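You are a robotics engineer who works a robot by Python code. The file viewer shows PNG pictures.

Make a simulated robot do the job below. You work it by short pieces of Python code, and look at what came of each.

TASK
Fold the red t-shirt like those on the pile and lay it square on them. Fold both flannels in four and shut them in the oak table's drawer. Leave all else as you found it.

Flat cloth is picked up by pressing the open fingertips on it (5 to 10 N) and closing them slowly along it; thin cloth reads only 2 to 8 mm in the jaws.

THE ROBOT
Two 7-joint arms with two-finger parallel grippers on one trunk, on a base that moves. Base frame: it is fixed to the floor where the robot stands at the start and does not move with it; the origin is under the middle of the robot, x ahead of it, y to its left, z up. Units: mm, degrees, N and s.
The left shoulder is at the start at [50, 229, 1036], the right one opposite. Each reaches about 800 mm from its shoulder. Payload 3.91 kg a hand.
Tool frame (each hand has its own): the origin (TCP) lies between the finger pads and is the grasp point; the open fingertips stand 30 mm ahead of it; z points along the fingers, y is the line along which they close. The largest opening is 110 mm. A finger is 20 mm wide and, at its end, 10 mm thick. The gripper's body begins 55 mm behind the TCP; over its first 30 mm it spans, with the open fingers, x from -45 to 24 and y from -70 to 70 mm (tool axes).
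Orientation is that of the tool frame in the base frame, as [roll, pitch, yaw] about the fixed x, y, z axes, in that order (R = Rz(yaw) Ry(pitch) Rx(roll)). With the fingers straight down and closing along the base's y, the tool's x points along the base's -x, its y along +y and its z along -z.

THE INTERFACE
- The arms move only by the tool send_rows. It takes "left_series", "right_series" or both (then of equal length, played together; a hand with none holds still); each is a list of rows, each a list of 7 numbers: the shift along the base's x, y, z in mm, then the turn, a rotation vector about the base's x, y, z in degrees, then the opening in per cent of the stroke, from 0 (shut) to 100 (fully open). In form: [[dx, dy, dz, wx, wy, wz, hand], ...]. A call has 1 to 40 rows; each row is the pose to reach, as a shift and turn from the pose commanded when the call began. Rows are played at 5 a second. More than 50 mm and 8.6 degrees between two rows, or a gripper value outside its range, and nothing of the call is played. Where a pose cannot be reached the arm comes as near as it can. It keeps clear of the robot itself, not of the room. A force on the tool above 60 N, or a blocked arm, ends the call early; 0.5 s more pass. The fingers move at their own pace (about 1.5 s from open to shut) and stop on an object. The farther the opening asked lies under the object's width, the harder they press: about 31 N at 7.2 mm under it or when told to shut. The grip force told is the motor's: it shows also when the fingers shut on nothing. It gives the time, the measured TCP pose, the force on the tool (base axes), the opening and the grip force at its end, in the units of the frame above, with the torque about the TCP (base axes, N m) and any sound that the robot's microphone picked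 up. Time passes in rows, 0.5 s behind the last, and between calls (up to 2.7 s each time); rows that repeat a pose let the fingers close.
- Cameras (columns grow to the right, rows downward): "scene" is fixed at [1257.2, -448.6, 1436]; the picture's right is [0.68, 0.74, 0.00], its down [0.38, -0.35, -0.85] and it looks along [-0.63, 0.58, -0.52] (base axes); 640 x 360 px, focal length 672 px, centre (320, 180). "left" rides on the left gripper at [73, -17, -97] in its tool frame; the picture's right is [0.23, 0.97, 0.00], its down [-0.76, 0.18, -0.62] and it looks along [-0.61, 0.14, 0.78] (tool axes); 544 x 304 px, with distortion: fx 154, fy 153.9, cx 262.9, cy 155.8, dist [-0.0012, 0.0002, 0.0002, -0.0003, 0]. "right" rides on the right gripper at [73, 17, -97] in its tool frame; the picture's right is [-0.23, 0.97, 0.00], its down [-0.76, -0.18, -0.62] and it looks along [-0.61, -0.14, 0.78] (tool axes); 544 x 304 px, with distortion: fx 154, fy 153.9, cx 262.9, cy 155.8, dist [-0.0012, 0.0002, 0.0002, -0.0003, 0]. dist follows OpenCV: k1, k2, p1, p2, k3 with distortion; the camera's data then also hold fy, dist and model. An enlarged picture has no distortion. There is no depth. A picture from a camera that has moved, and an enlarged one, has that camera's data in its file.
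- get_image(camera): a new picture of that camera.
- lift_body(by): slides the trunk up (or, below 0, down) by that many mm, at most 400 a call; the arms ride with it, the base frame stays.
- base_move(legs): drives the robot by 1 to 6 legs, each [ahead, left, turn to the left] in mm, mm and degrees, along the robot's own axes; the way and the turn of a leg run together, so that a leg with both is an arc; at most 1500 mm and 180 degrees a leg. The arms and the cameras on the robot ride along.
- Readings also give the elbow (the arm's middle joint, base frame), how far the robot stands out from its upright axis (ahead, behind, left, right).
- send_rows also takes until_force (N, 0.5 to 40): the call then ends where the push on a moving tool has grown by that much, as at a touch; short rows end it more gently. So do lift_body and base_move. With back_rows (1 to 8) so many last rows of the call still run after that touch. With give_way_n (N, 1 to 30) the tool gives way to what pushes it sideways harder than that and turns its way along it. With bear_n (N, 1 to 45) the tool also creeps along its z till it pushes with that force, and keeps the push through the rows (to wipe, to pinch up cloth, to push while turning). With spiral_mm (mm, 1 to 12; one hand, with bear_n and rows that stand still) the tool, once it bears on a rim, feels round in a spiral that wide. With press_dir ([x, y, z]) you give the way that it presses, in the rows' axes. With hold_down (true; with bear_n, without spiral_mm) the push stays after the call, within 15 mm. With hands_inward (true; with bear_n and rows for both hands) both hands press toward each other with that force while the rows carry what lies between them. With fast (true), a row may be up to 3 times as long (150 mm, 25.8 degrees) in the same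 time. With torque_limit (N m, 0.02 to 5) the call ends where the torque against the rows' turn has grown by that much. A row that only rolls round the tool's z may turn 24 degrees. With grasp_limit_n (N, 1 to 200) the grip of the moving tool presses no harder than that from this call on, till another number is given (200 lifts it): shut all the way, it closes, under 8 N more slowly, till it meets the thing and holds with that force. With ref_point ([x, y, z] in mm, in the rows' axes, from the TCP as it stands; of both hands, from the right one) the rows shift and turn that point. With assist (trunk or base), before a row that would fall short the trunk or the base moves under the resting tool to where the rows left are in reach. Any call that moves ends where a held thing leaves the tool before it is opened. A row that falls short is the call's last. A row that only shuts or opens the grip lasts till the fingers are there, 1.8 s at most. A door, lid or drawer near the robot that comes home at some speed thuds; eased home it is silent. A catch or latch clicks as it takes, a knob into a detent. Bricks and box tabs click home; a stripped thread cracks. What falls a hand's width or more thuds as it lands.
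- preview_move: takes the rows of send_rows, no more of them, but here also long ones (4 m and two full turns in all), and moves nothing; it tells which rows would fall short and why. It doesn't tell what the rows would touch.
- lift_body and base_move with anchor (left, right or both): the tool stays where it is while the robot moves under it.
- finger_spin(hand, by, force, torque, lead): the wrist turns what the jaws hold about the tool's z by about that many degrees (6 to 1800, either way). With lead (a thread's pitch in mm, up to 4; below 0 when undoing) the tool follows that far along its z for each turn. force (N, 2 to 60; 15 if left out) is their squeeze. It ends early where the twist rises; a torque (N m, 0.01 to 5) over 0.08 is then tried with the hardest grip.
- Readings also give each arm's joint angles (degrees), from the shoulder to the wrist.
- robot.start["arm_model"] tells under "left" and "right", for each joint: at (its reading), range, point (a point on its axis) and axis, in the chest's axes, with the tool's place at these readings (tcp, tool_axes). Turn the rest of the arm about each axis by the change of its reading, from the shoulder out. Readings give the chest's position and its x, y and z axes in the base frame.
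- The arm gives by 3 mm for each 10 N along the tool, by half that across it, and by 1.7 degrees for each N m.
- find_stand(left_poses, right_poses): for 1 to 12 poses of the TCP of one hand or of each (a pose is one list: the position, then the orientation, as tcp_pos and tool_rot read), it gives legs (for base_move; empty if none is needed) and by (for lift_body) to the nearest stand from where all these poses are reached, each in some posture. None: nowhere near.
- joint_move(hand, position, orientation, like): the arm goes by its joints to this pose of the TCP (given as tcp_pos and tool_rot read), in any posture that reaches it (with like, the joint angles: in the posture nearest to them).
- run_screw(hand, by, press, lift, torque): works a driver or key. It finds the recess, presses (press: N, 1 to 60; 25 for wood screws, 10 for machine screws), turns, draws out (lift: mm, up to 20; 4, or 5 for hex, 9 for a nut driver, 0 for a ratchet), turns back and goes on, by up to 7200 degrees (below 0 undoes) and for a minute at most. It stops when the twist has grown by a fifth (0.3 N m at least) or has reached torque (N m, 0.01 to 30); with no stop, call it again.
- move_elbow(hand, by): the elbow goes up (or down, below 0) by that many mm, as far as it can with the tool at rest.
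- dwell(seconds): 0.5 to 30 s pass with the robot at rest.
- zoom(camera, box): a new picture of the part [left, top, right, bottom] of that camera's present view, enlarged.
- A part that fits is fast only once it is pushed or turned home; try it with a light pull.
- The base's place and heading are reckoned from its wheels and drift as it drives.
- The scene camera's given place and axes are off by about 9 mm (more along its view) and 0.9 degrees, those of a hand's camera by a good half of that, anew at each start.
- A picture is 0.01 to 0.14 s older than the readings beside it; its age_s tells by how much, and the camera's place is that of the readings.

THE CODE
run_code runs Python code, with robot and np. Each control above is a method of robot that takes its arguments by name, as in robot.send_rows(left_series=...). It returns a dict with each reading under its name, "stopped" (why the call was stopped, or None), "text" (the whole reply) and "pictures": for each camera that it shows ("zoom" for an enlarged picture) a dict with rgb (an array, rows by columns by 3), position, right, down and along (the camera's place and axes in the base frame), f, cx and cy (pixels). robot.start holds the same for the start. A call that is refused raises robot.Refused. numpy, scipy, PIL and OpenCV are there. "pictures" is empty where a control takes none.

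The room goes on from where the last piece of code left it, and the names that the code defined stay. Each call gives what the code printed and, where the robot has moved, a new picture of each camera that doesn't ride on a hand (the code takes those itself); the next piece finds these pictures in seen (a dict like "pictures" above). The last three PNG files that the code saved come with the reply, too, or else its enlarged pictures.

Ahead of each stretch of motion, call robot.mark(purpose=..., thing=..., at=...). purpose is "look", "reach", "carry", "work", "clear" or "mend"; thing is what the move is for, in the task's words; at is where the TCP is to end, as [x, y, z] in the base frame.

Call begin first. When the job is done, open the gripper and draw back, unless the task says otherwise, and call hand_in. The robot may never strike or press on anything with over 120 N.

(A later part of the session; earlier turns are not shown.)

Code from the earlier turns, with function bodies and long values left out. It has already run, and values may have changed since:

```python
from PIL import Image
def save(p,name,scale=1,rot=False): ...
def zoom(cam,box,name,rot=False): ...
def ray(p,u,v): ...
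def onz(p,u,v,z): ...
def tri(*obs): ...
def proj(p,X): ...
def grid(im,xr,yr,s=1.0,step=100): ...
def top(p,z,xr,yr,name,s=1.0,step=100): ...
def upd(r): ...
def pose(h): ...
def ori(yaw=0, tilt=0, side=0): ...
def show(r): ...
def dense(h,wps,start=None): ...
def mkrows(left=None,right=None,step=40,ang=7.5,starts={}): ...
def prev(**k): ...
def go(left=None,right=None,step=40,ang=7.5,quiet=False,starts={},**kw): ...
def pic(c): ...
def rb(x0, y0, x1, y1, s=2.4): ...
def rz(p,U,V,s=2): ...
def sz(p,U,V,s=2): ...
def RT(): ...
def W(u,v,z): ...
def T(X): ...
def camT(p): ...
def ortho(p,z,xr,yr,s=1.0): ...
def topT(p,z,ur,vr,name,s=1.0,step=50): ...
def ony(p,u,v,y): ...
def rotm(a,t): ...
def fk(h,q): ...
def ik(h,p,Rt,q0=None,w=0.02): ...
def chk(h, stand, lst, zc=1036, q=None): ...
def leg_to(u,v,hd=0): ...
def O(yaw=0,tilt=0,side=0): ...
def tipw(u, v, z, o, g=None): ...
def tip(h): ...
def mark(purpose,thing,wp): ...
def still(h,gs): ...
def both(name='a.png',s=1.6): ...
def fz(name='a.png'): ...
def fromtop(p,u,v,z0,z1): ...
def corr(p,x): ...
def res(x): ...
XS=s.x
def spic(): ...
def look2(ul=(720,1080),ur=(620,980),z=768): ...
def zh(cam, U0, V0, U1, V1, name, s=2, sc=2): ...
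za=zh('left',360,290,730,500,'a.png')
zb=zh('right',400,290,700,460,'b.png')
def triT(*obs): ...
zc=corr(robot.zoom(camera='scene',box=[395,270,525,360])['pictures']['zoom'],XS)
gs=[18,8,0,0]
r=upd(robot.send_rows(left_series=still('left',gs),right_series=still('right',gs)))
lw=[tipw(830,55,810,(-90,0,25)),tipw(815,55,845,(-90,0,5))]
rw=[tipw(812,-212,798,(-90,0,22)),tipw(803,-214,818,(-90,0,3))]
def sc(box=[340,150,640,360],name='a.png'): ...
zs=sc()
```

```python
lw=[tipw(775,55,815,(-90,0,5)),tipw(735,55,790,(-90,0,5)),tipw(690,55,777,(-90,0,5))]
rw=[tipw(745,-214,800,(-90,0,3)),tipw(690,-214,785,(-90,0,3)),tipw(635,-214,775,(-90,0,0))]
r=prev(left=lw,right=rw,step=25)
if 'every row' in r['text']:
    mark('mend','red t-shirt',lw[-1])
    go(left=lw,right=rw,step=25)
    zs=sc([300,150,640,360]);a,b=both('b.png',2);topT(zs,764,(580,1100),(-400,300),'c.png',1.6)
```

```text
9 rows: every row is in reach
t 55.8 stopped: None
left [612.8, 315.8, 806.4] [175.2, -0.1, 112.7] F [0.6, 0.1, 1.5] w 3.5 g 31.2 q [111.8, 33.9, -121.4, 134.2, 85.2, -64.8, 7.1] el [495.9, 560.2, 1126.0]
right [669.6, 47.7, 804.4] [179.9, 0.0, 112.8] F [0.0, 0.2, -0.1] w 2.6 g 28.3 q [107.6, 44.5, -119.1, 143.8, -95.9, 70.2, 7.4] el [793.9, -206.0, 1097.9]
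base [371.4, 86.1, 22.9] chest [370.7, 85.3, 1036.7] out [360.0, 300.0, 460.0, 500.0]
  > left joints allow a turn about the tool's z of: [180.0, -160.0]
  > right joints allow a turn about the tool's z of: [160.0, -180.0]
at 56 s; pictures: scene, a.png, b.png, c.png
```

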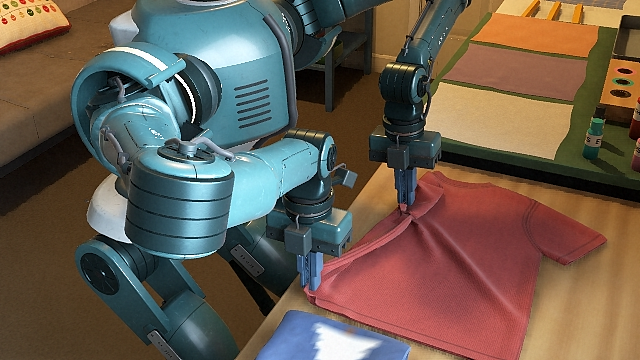

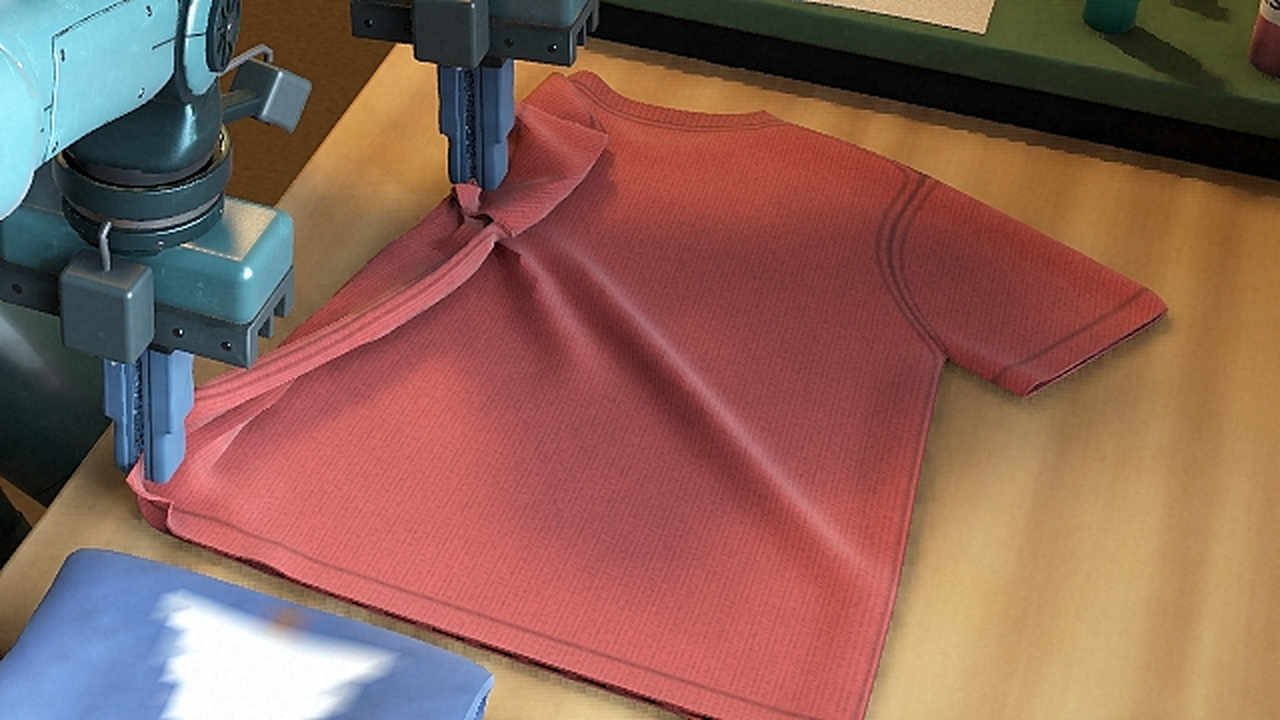

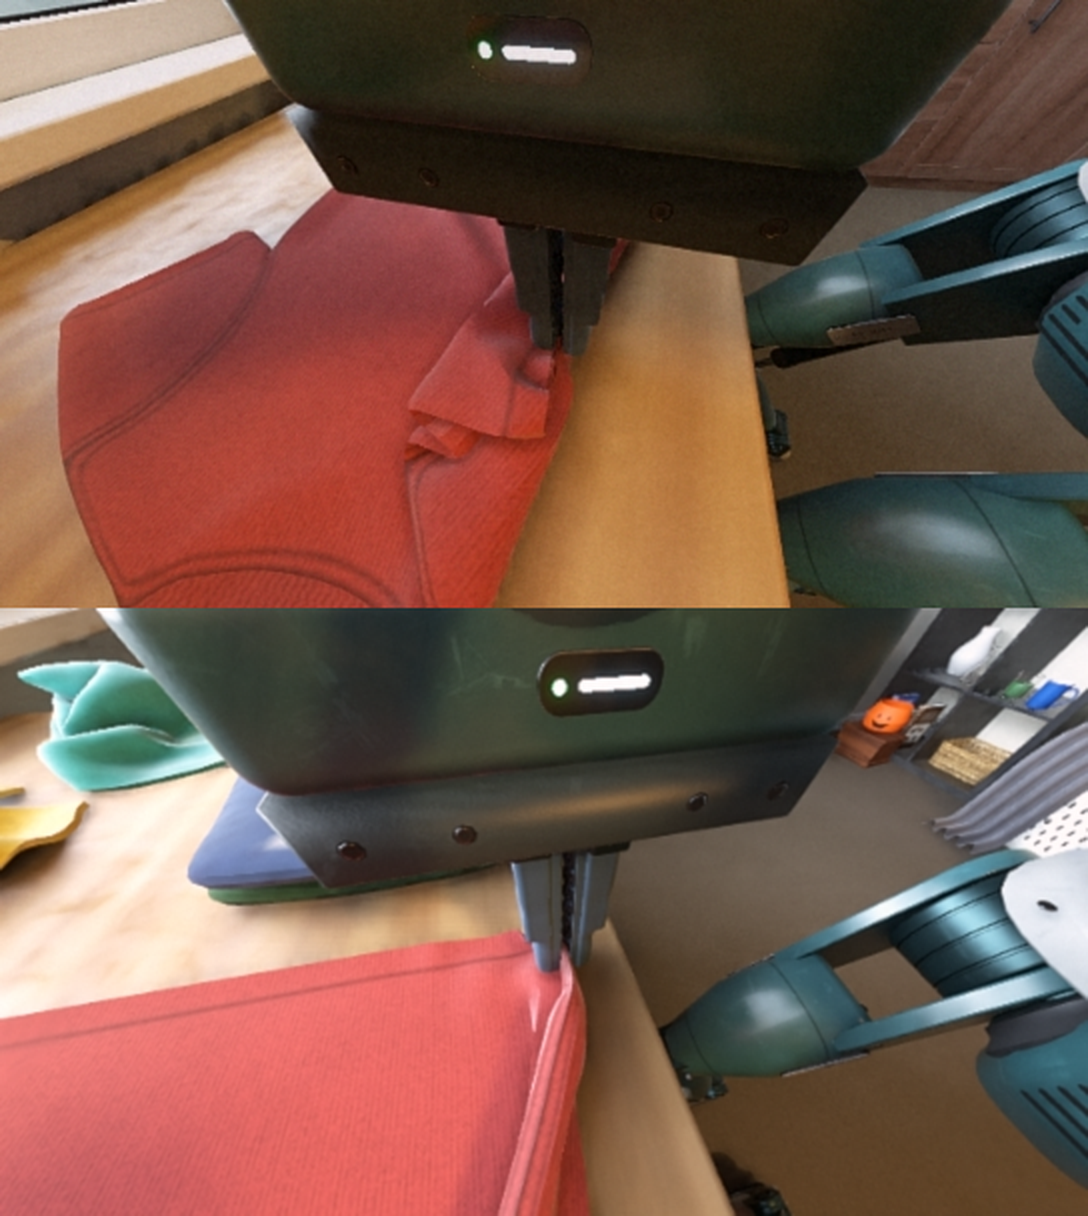

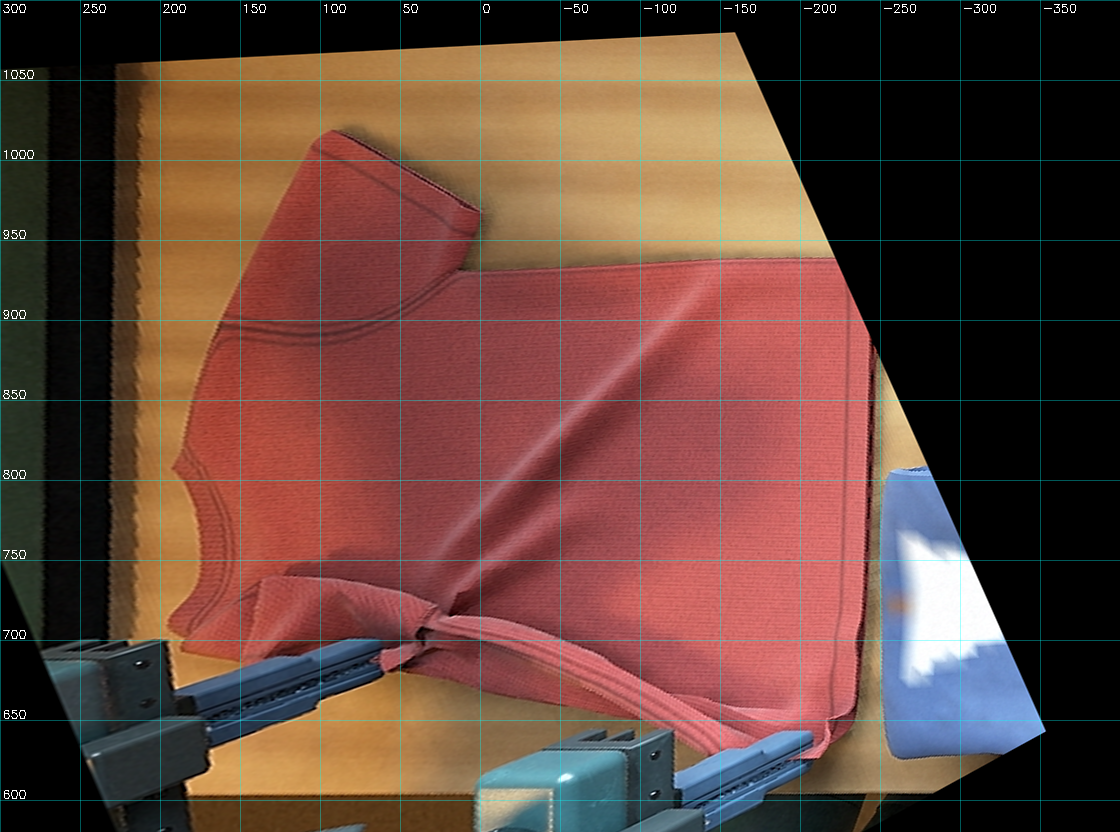

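```python
mark('mend','red t-shirt',tipw(675,100,830,(-90,0,10)))
r=upd(robot.send_rows(left_series=still('left',[14,22])))
go(left=[tipw(688,57,805,(-90,0,5),24),tipw(675,100,830,(-90,0,10),26)],step=25)
zs=sc([380,150,540,240]);za=zh('left',330,280,730,505,'b.png')
```

```text
t 58.2 stopped: None
left [582.3, 348.7, 858.0] [170.2, -0.2, 112.7] F [0.0, 0.3, -0.2] w 27.3 g 0.1 q [121.3, 46.5, -119.5, 144.0, 87.8, -70.4, 3.8] el [426.0, 589.1, 1146.0]
right [669.7, 47.7, 804.5] [180.0, 0.0, 112.8] F [0.1, 0.3, -0.1] w 2.6 g 27.7 q [107.7, 44.5, -119.1, 143.8, -95.9, 70.2, 7.4] el [793.9, -206.0, 1097.9]
base [371.4, 86.1, 22.9] chest [370.8, 85.4, 1036.7] out [340.0, 300.0, 510.0, 500.0]
  > left hand out of reach, approached as far as the arm can: row 5 (row 5: joint 4 at its end (1 is at the shoulder); short by 4.0 mm and 0.0 degrees)
  > left joints allow a turn about the tool's z of: [170.0, -170.0]
at 58 s; pictures: scene, a.png, b.png
```

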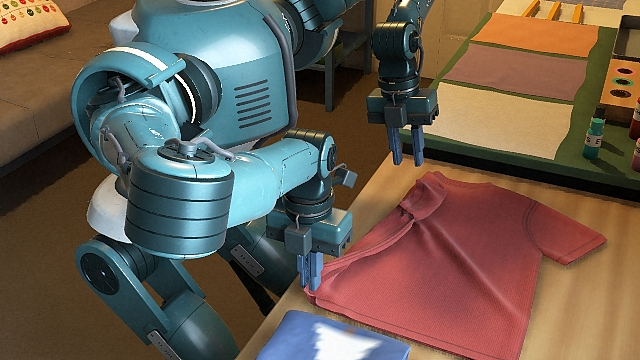

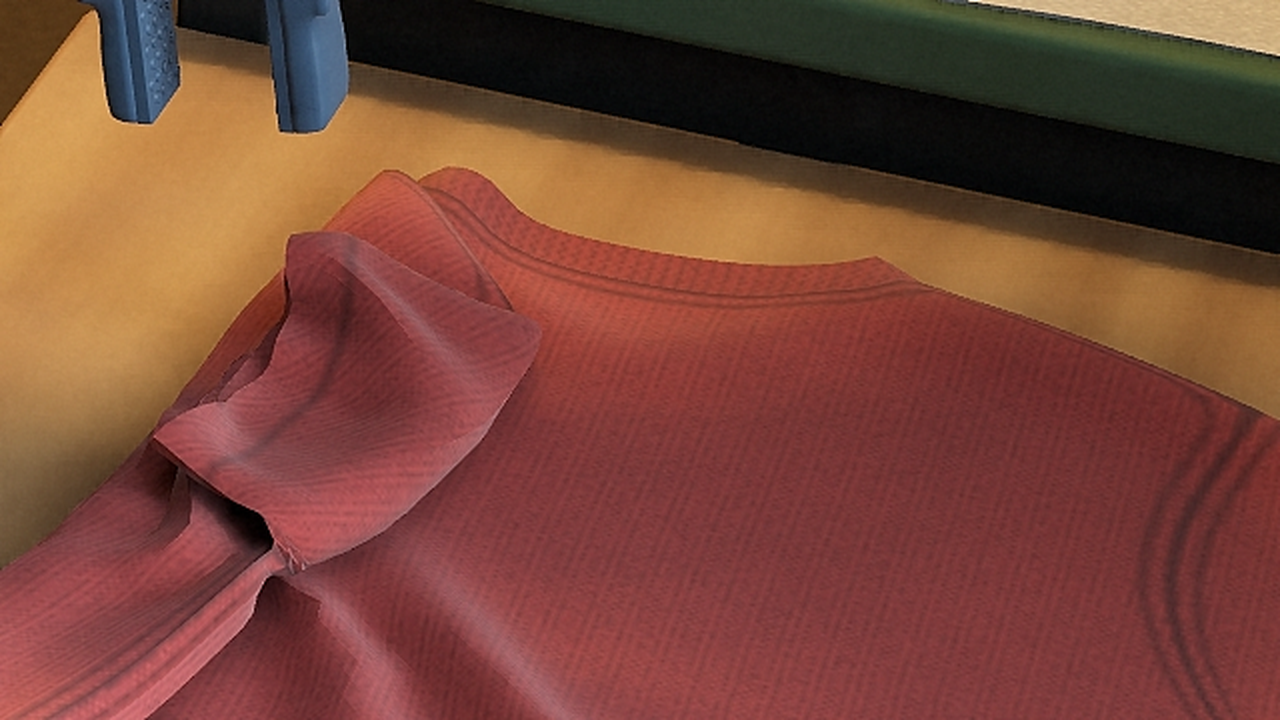

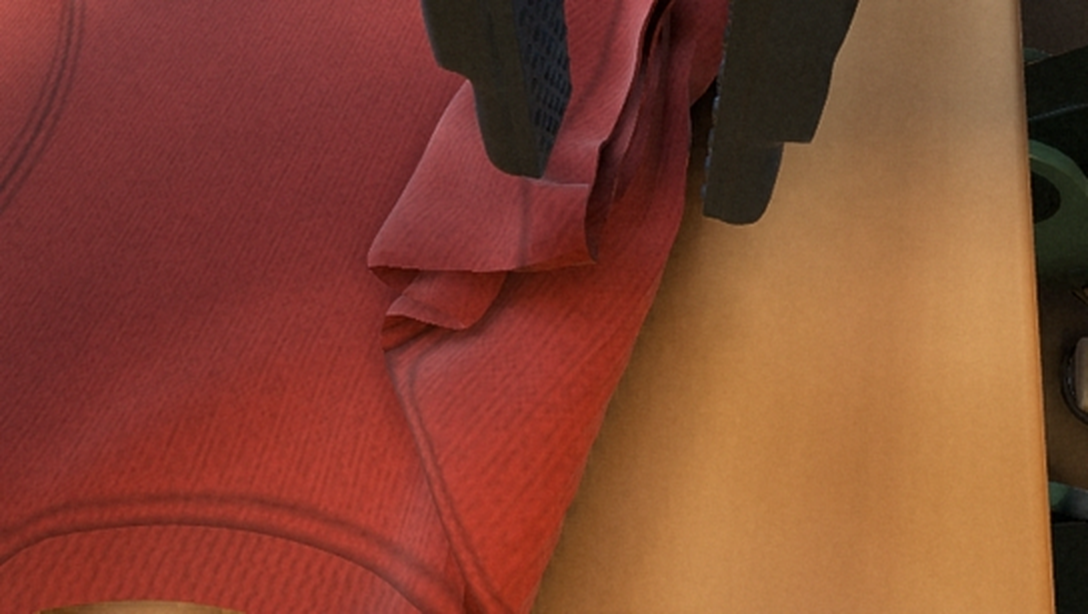

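```python
print('tip',triT(rz(za,596,263),sz(zs,292,236)),triT(rz(za,590,187),sz(zs,286,275)))
print('bend corner',triT(rz(za,369,264),sz(zs,540,326)))
print('stitch top',triT(rz(za,524,266),sz(zs,340,234)))
print('cuff dip',triT(rz(za,600,150),sz(zs,272,355)))
print('cuff low',triT(rz(za,660,0),sz(zs,155,436)))
```

```text
tip (array([693., 102., 793.]), [2.4, 2.4]) (array([698.,  85., 794.]), [1.7, 1.7])
bend corner (array([750., 105., 782.]), [1.6, 1.6])
stitch top (array([705., 105., 795.]), [0.2, 0.2])
cuff dip (array([702.,  68., 784.]), [1.0, 1.0])
cuff low (array([693.,  22., 789.]), [1.3, 1.3])
at 58 s; pictures: none, as the robot has not moved
```

```python
lw=[tipw(692,94,802,(-90,0,12),27),tipw(697,94,786,(-90,0,15),27),tipw(708,94,784,(-90,0,15),22)]
r=prev(left=lw,step=20)
go(left=lw,step=20,quiet=True)
r=upd(robot.send_rows(left_series=still('left',[14,6,0,0])));show(r)
zs=sc([380,150,540,240]);za=zh('left',330,280,730,505,'b.png')
```

```text
4 rows: every row is in reach
t 61.1 stopped: None
left [610.4, 356.6, 812.4] [165.1, 0.0, 112.8] F [-0.3, 0.3, 0.1] w 2.3 g 31.0 q [114.3, 42.8, -125.3, 140.8, 71.1, -66.6, 9.5] el [454.0, 585.9, 1124.0]
right [669.6, 47.7, 804.5] [179.9, 0.0, 112.8] F [0.2, 0.2, -0.2] w 2.6 g 27.8 q [107.7, 44.5, -119.1, 143.8, -95.8, 70.3, 7.3] el [793.9, -206.0, 1097.9]
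base [371.4, 86.1, 22.9] chest [370.7, 85.4, 1036.4] out [370.0, 300.0, 500.0, 500.0]
  > left joints allow a turn about the tool's z of: [190.0, -170.0]
at 61 s; pictures: scene, a.png, b.png
```

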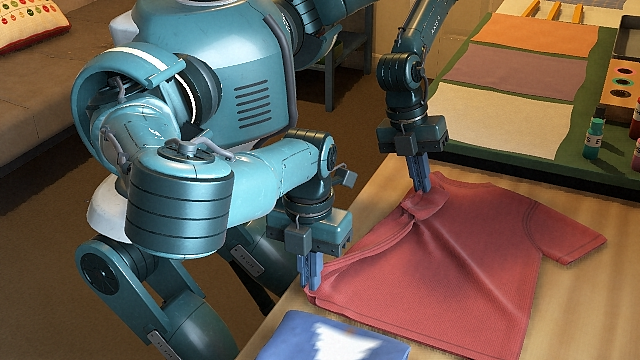

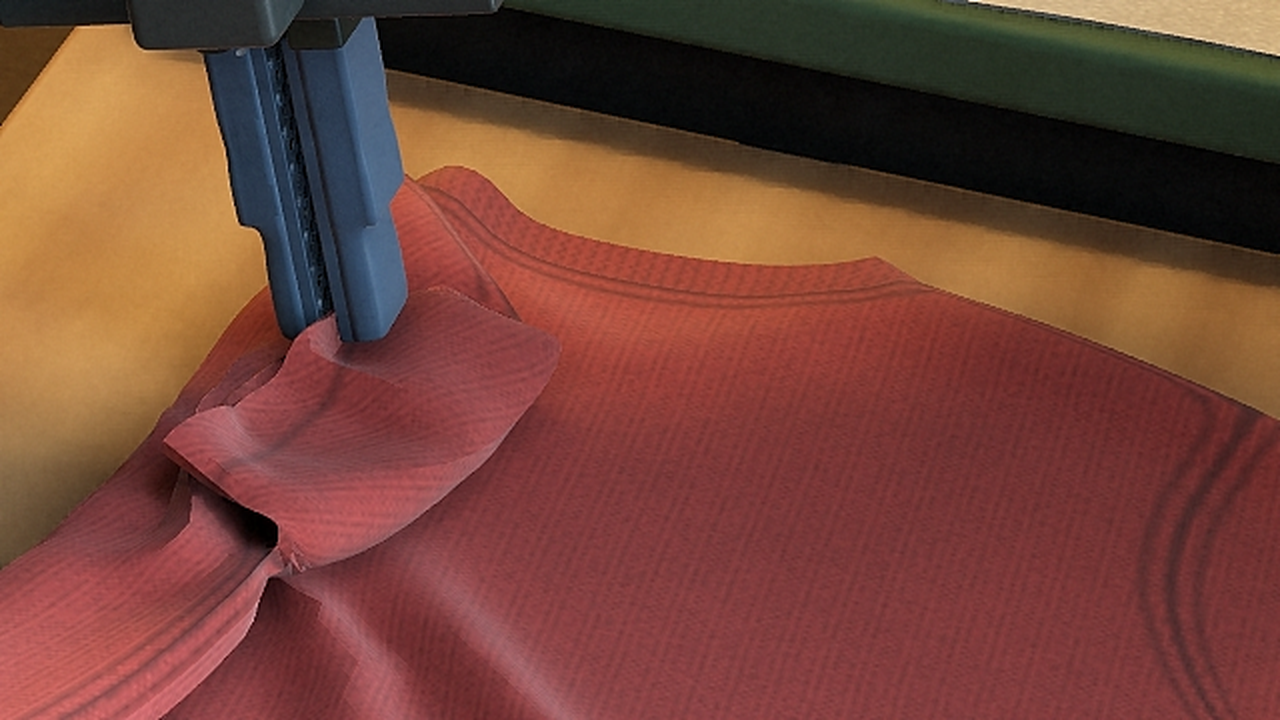

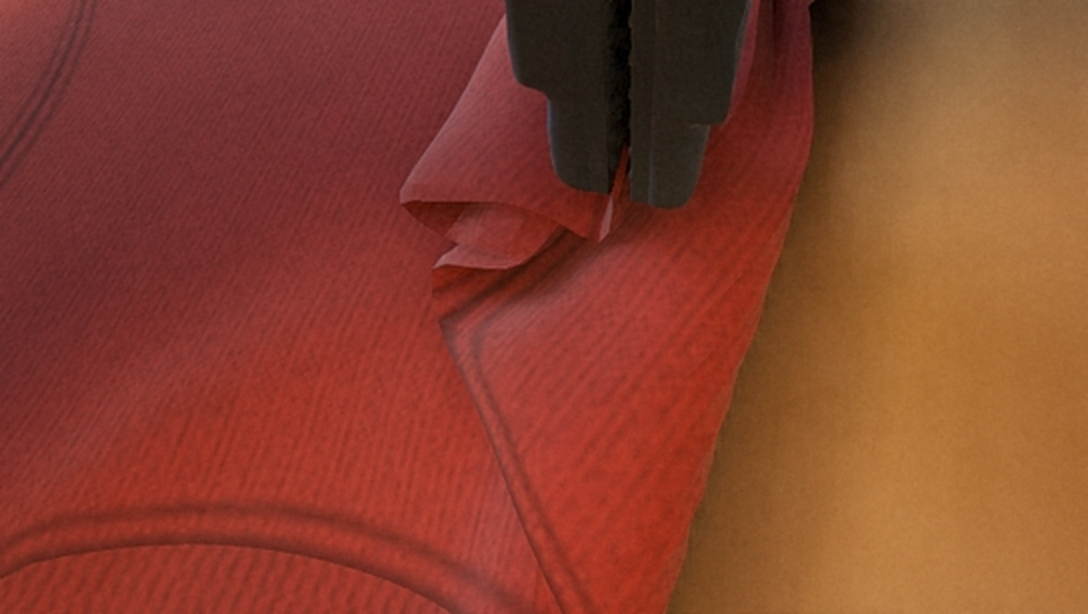

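```python
lw=[tipw(700,94,830,(-90,0,6)),tipw(680,94,880,(-90,0,0)),tipw(672,94,918,(-90,0,-5))]
rw=[tipw(645,-214,795,(-90,0,-2)),tipw(662,-214,812,(-90,0,-4)),tipw(680,-214,822,(-90,0,-6))]
r=prev(left=lw,right=rw,step=25)
if 'every row' in r['text']:
    mark('work','red t-shirt',lw[-1])
    go(left=lw,right=rw,step=25)
    zs=sc([300,110,640,360]);a,b=both('b.png',2);topT(zs,764,(580,1100),(-400,300),'c.png',1.6)
```

```text
7 rows: every row is in reach
t 63.6 stopped: None
left [586.2, 347.8, 948.4] [-175.0, 0.4, 112.7] F [0.2, -0.1, -0.4] w 2.3 g 31.4 q [129.4, 47.0, -110.1, 129.8, 121.5, -82.5, -15.0] el [406.9, 582.8, 1173.1]
right [711.9, 65.6, 851.3] [-174.1, 0.0, 112.8] F [0.1, 0.6, -0.1] w 2.6 g 27.9 q [113.0, 45.3, -113.6, 131.7, -76.2, 75.3, -9.3] el [786.0, -211.8, 1118.1]
base [371.4, 86.1, 22.9] chest [370.6, 85.7, 1035.2] out [370.0, 300.0, 510.0, 500.0]
  > left joints allow a turn about the tool's z of: [160.0, -210.0]
  > right joints allow a turn about the tool's z of: [190.0, -160.0]
at 64 s; pictures: scene, a.png, b.png, c.png
```

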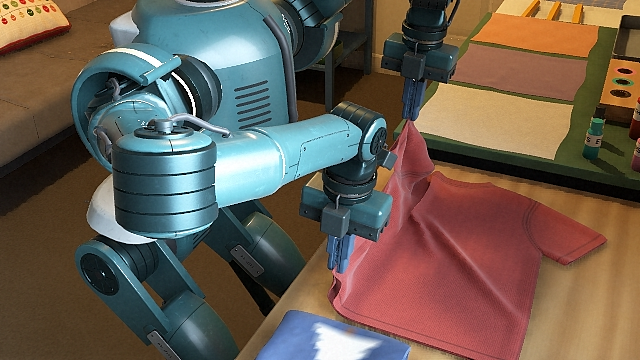

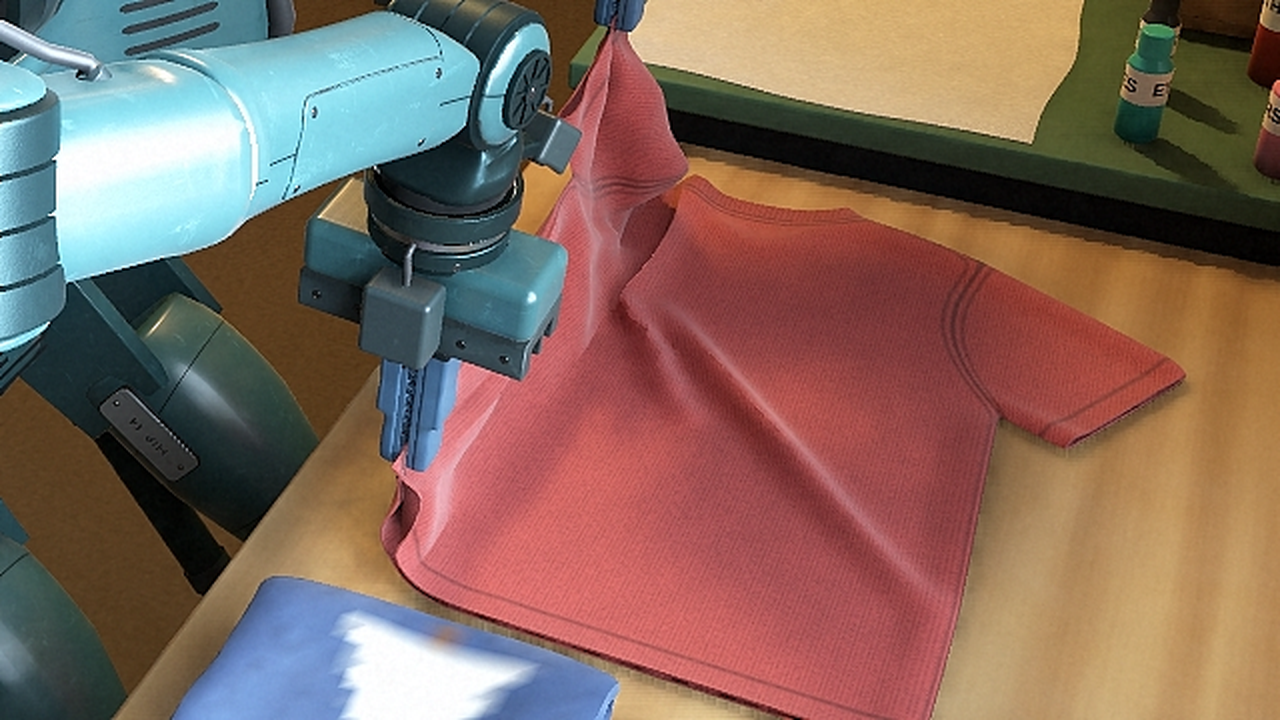

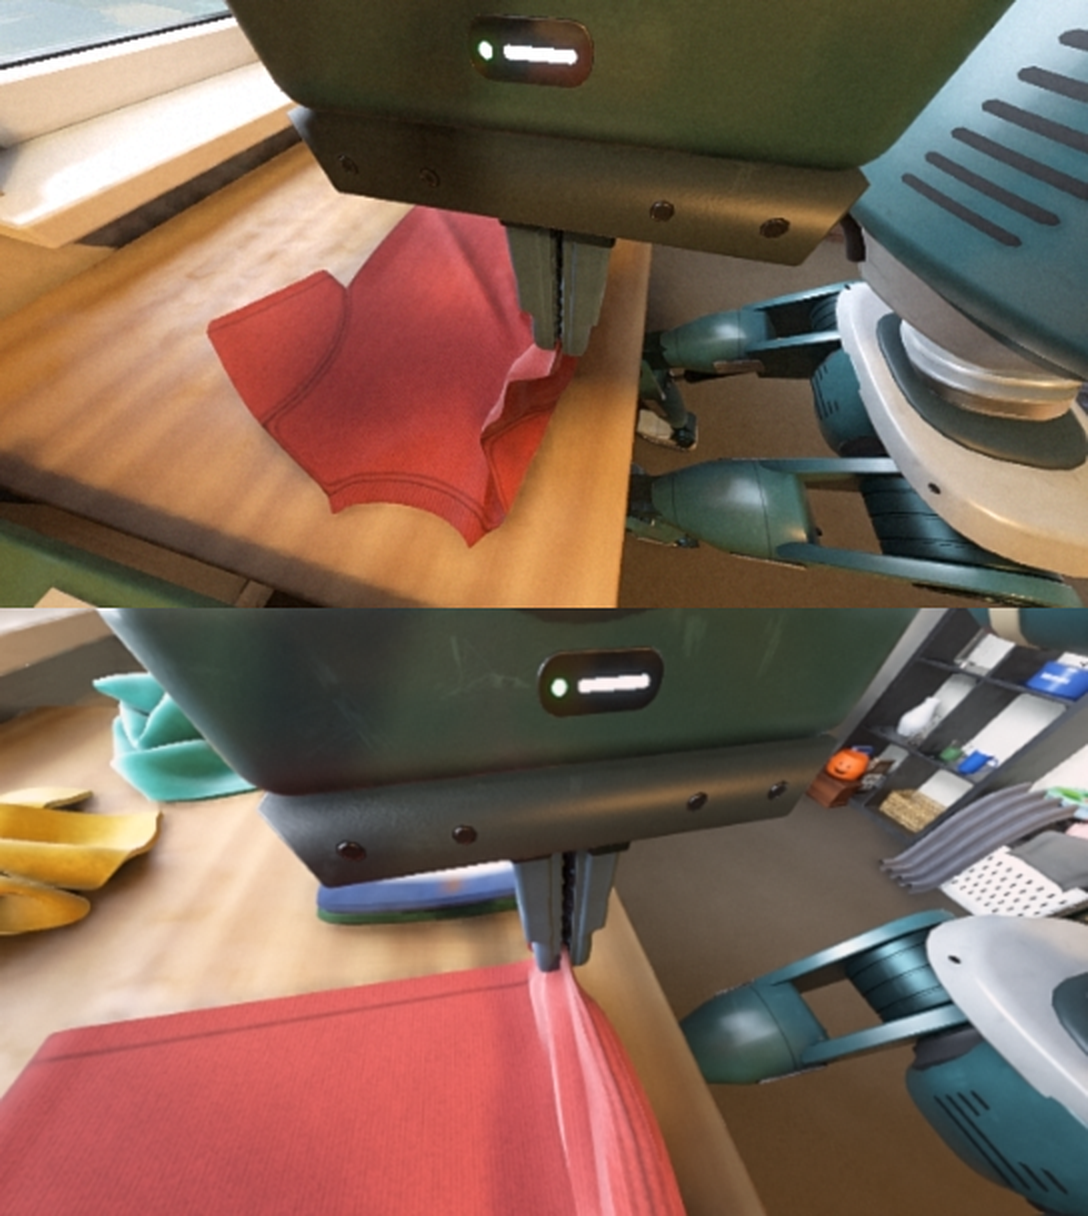

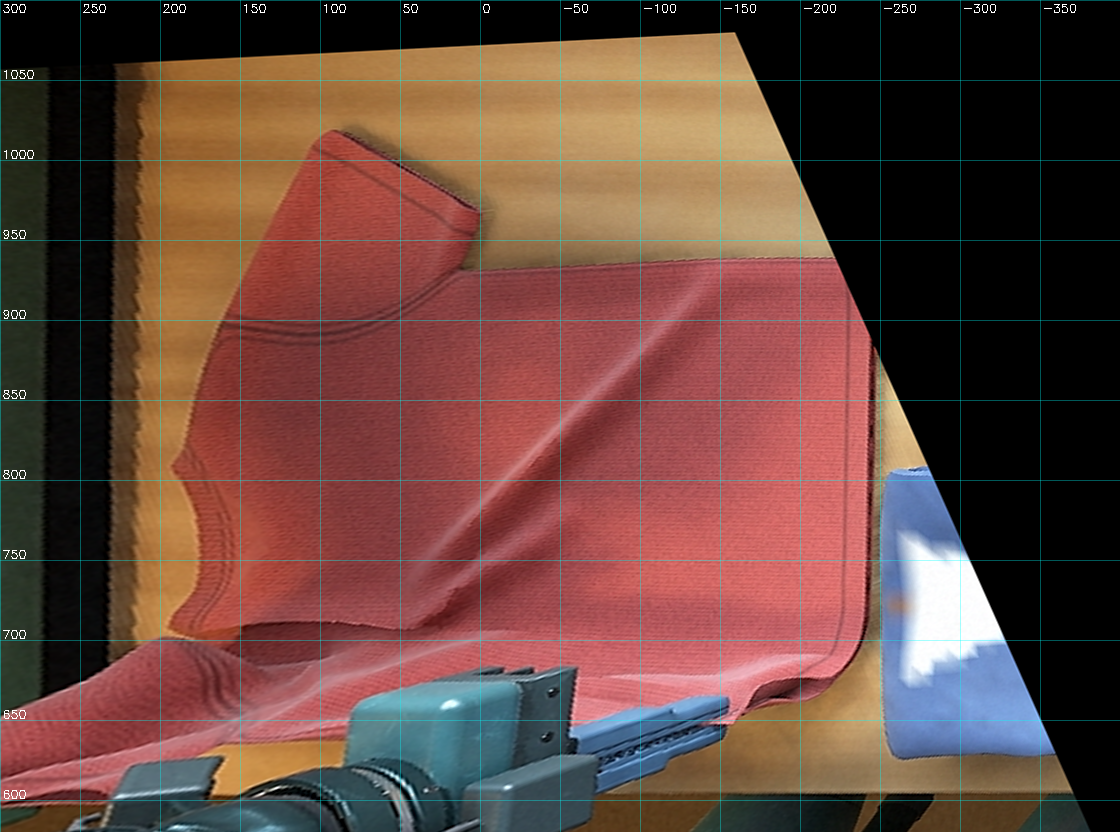

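```python
lw=[tipw(705,97,970,(-90,0,0)),tipw(745,99,1025,(-90,0,0)),tipw(705,99,975,(-90,0,0)),tipw(665,99,925,(-90,0,0))]
rw=[tipw(715,-217,872,(-90,0,0)),tipw(755,-219,925,(-90,0,0)),tipw(715,-219,875,(-90,0,0)),tipw(676,-219,824,(-90,0,0))]
r=prev(left=lw,right=rw,step=25)
if 'every row' in r['text']:
    mark('mend','red t-shirt',lw[-1])
    go(left=lw,right=rw,step=25)
    zs=sc([300,110,640,360]);topT(zs,764,(580,1100),(-400,300),'c.png',1.6)
```

```text
12 rows: every row is in reach
t 66.5 stopped: None
left [574.6, 347.2, 955.0] [179.9, -0.6, 112.8] F [0.1, 0.0, -0.5] w 2.3 g 31.6 q [133.2, 48.3, -109.9, 134.6, 119.3, -81.7, -11.3] el [393.0, 582.2, 1181.0]
right [708.0, 58.8, 854.3] [-179.7, 0.3, 112.8] F [0.0, 0.3, 0.0] w 2.6 g 28.0 q [114.9, 46.8, -114.0, 136.9, -81.8, 74.6, -4.5] el [781.1, -220.9, 1123.0]
base [371.4, 86.1, 22.9] chest [370.6, 85.7, 1035.4] out [360.0, 300.0, 510.0, 510.0]
  > left joints allow a turn about the tool's z of: [170.0, -200.0]
  > right joints allow a turn about the tool's z of: [180.0, -160.0]
at 67 s; pictures: scene, a.png, c.png
```

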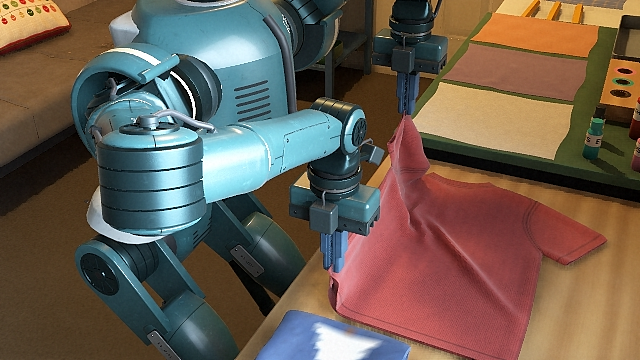

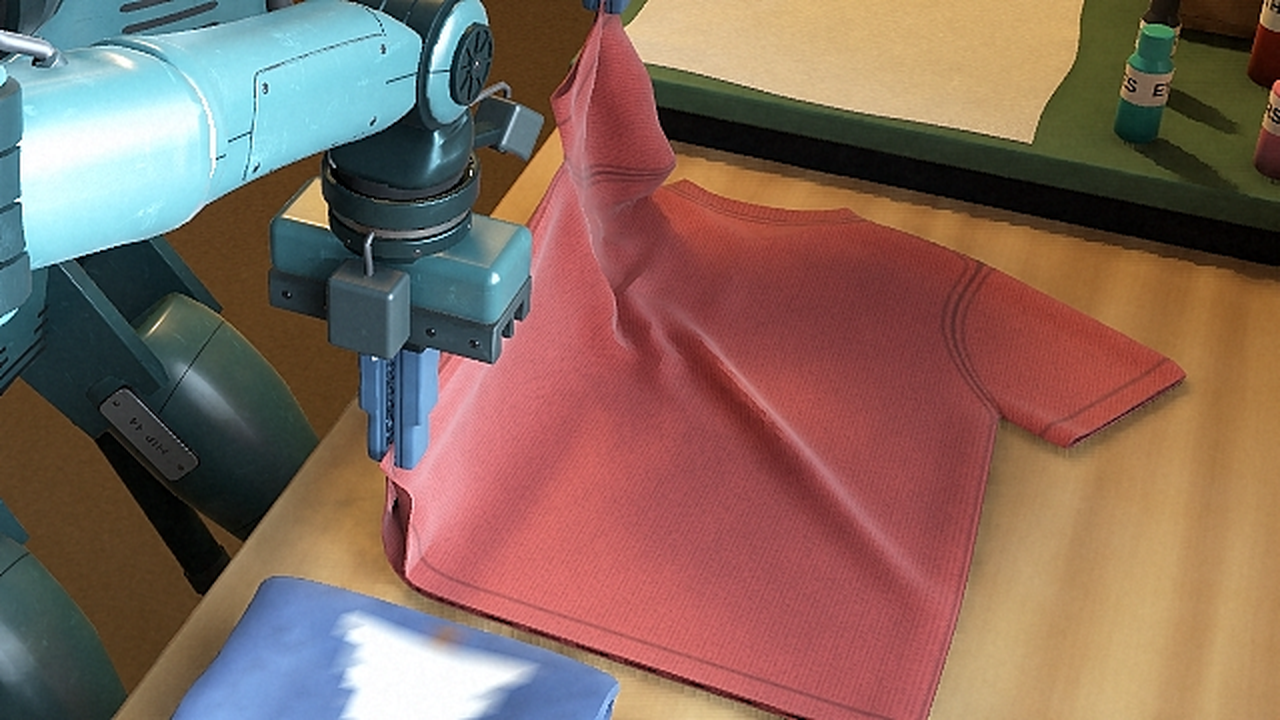

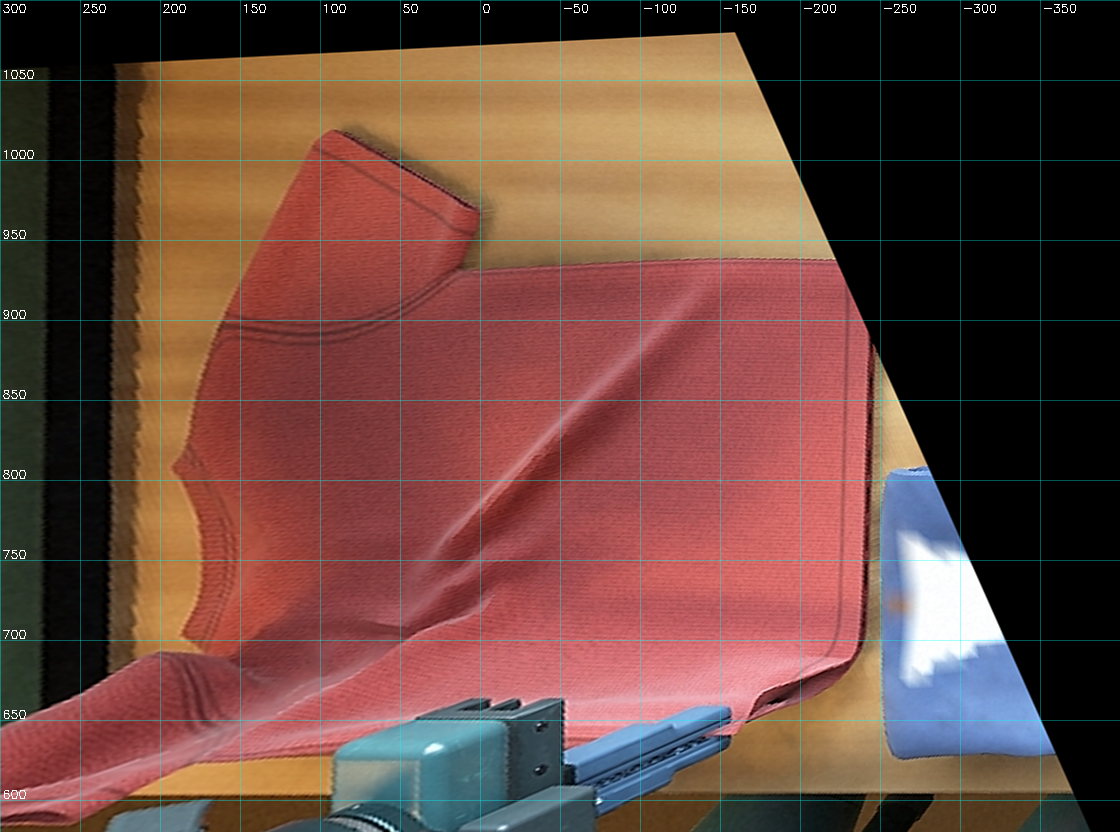

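```python
lw=[tipw(720,97,905,(-90,0,-12)),tipw(768,96,862,(-90,0,-24)),tipw(797,95,818,(-90,0,-34)),tipw(810,95,786,(-90,0,-42))]
rw=[tipw(694,-219,819,(-90,0,-12)),tipw(711,-219,808,(-90,0,-24)),tipw(724,-219,794,(-90,0,-34)),tipw(733,-219,781,(-90,0,-42))]
r=prev(left=lw,right=rw,step=25)
if 'every row' in r['text']:
    mark('work','red t-shirt',lw[-1])
    go(left=lw,right=rw,step=25)
    zs=sc([300,150,640,360]);a,b=both('b.png',2);topT(zs,768,(580,1100),(-400,300),'c.png',1.6)
```

```text
11 rows: every row is in reach
t 69.7 stopped: None
left [729.3, 408.1, 808.0] [-138.1, 0.2, 112.8] F [-0.1, -0.8, -0.4] w 2.3 g 30.9 q [94.4, 19.3, -117.8, 61.2, 132.0, -103.3, -54.2] el [568.0, 510.9, 1050.2]
right [779.0, 89.0, 803.8] [-138.2, -0.2, 112.4] F [0.2, 0.7, 0.1] w 2.6 g 27.7 q [95.0, 31.3, -114.1, 87.4, -51.1, 94.9, -40.2] el [815.0, -132.1, 1052.1]
base [371.4, 86.1, 22.9] chest [370.2, 85.5, 1036.5] out [640.0, 300.0, 390.0, 450.0]
  > left joints allow a turn about the tool's z of: [120.0, -230.0]
  > right joints allow a turn about the tool's z of: [230.0, -140.0]
at 70 s; pictures: scene, a.png, b.png, c.png
```

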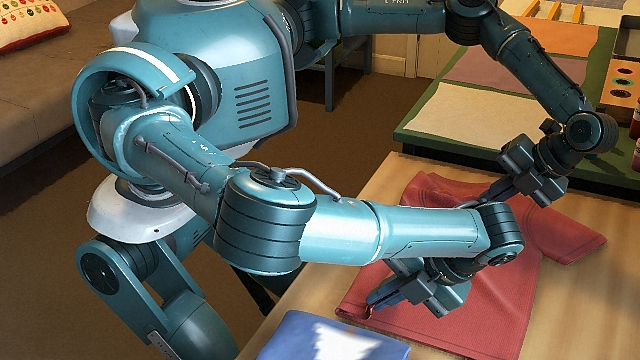

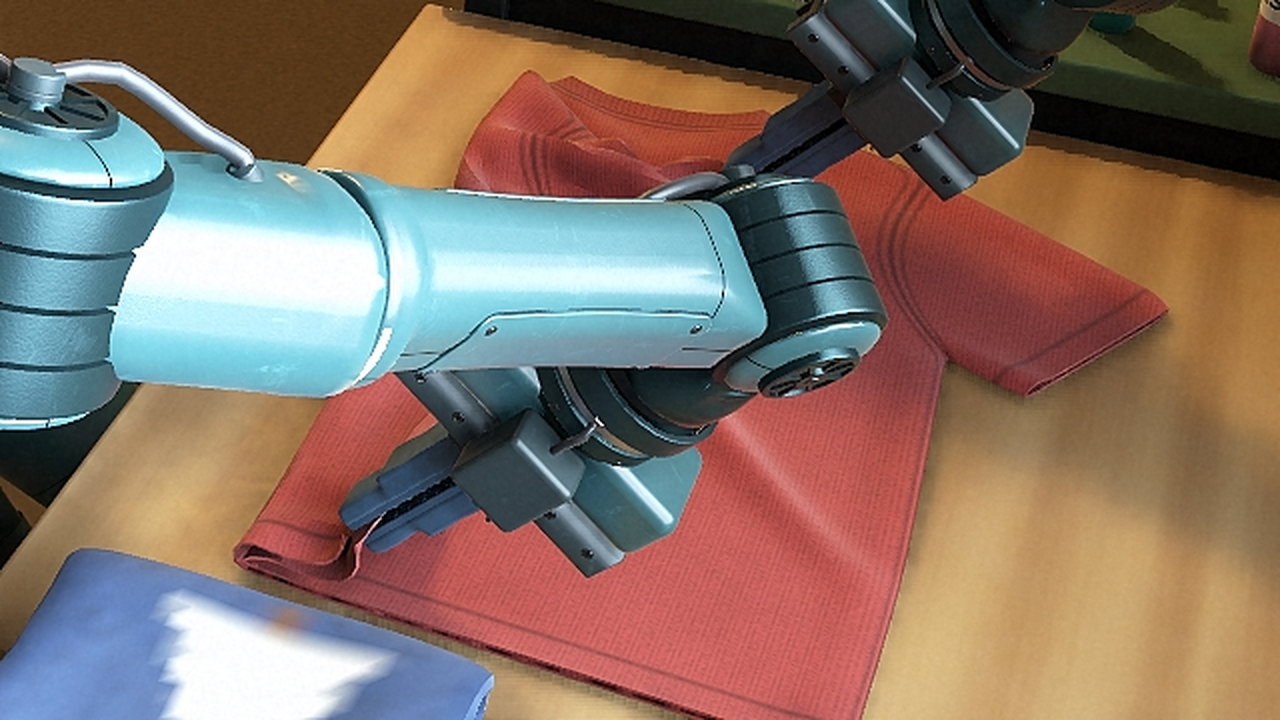

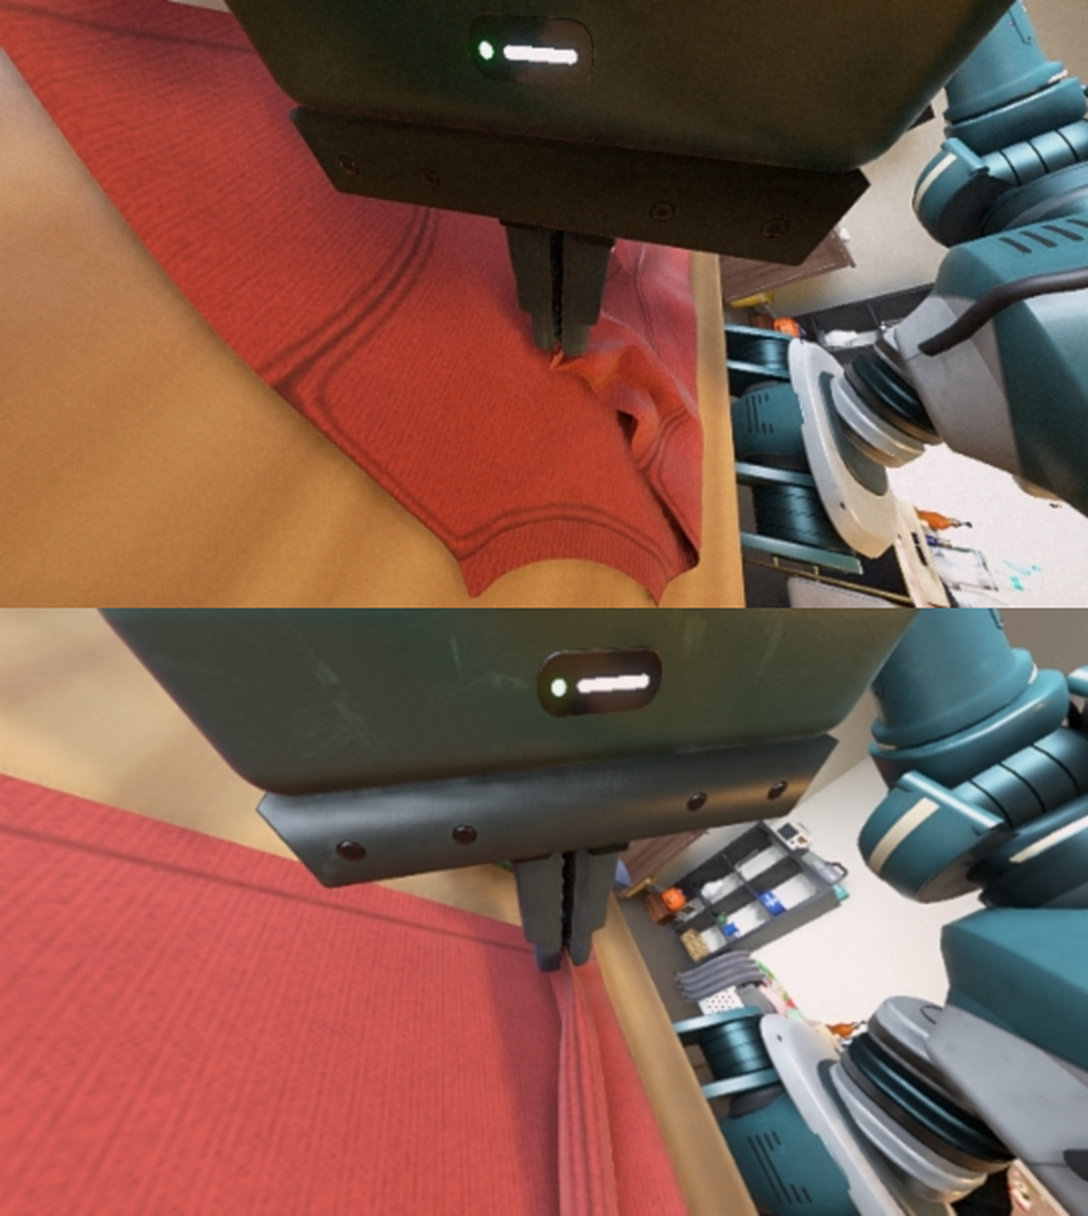

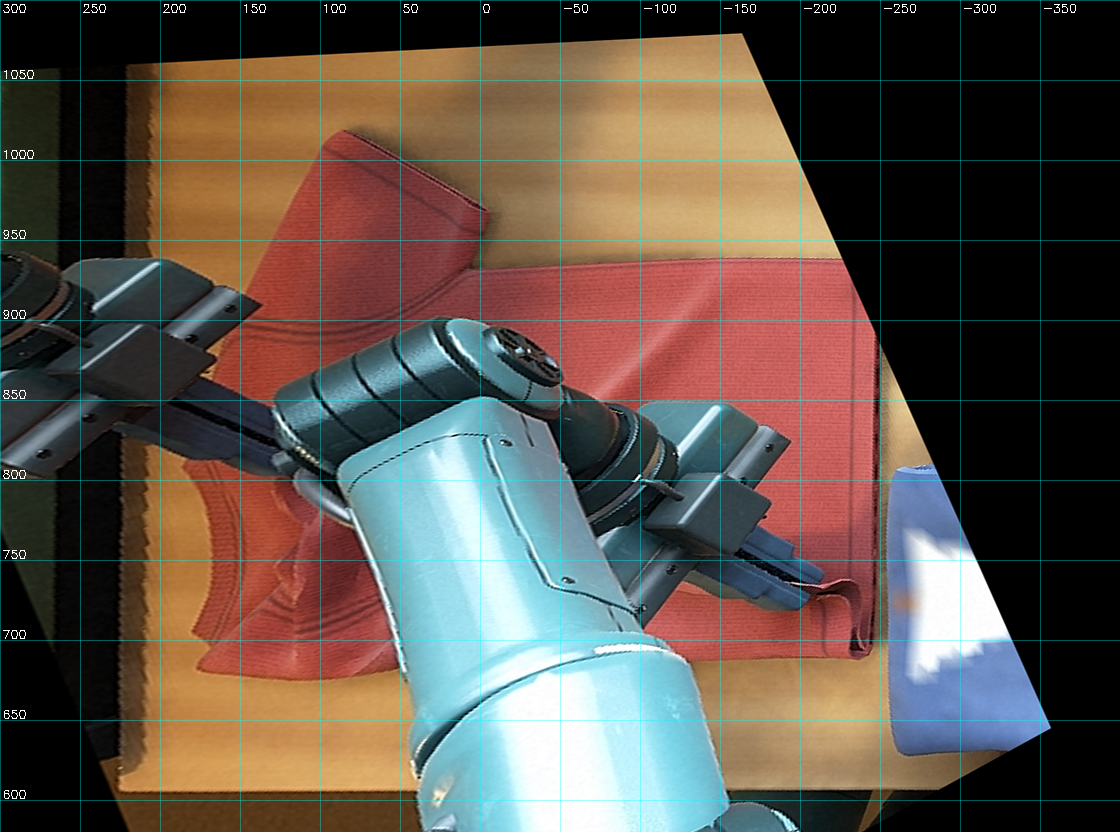

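```python
mark('clear','red t-shirt',tipw(845,95,778,(-90,0,-12)))
r=upd(robot.send_rows(left_series=still('left',[12,14]),right_series=still('right',[12,14])))
lw=[tipw(826,95,781,(-90,0,-28),14),tipw(848,95,776,(-90,0,-14),14)]
rw=[tipw(748,-219,777,(-90,0,-28),14),tipw(772,-219,773,(-90,0,-14),14)]
lw+=[tipw(900,92,815,(-90,0,-5),18),tipw(996,88,805,(-90,0,0),22)]
rw+=[tipw(825,-219,812,(-90,0,-5),18),tipw(920,-218,805,(-90,0,0),22)]
r=prev(left=lw,right=rw,step=[12,12,35,35])
if 'every row' in r['text']:
    mark('reach','red t-shirt',lw[-1])
    go(left=lw,right=rw,step=[12,12,35,35])
    zs=sc([300,150,640,360]);a,b=both('b.png',2)
    Image.fromarray(np.hstack([topT(a,763,(850,1080),(-20,220),'c.png',2.5,25),topT(b,761,(850,1080),(-300,-60),'c.png',2.5,25)])).save('c.png')
```

```text
9 rows: every row is in reach
t 73.6 stopped: None
left [884.8, 465.5, 834.7] [179.8, 0.0, 112.8] F [-0.2, 0.0, -0.1] w 23.8 g 0.0 q [98.3, 12.5, -114.9, 45.9, 112.1, -79.4, -60.7] el [588.0, 481.2, 1071.9]
right [932.9, 153.4, 834.8] [180.0, 0.4, 112.9] F [-0.1, 0.2, -0.2] w 24.4 g 0.1 q [103.0, 27.3, -113.2, 77.9, -74.9, 76.3, -43.4] el [812.1, -112.0, 1092.0]
base [371.4, 86.1, 22.9] chest [370.5, 85.5, 1035.7] out [680.0, 300.0, 350.0, 430.0]
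  > left joints allow a turn about the tool's z of: [110.0, -240.0]
  > right joints allow a turn about the tool's z of: [220.0, -130.0]
at 74 s; pictures: scene, a.png, b.png, c.png
```

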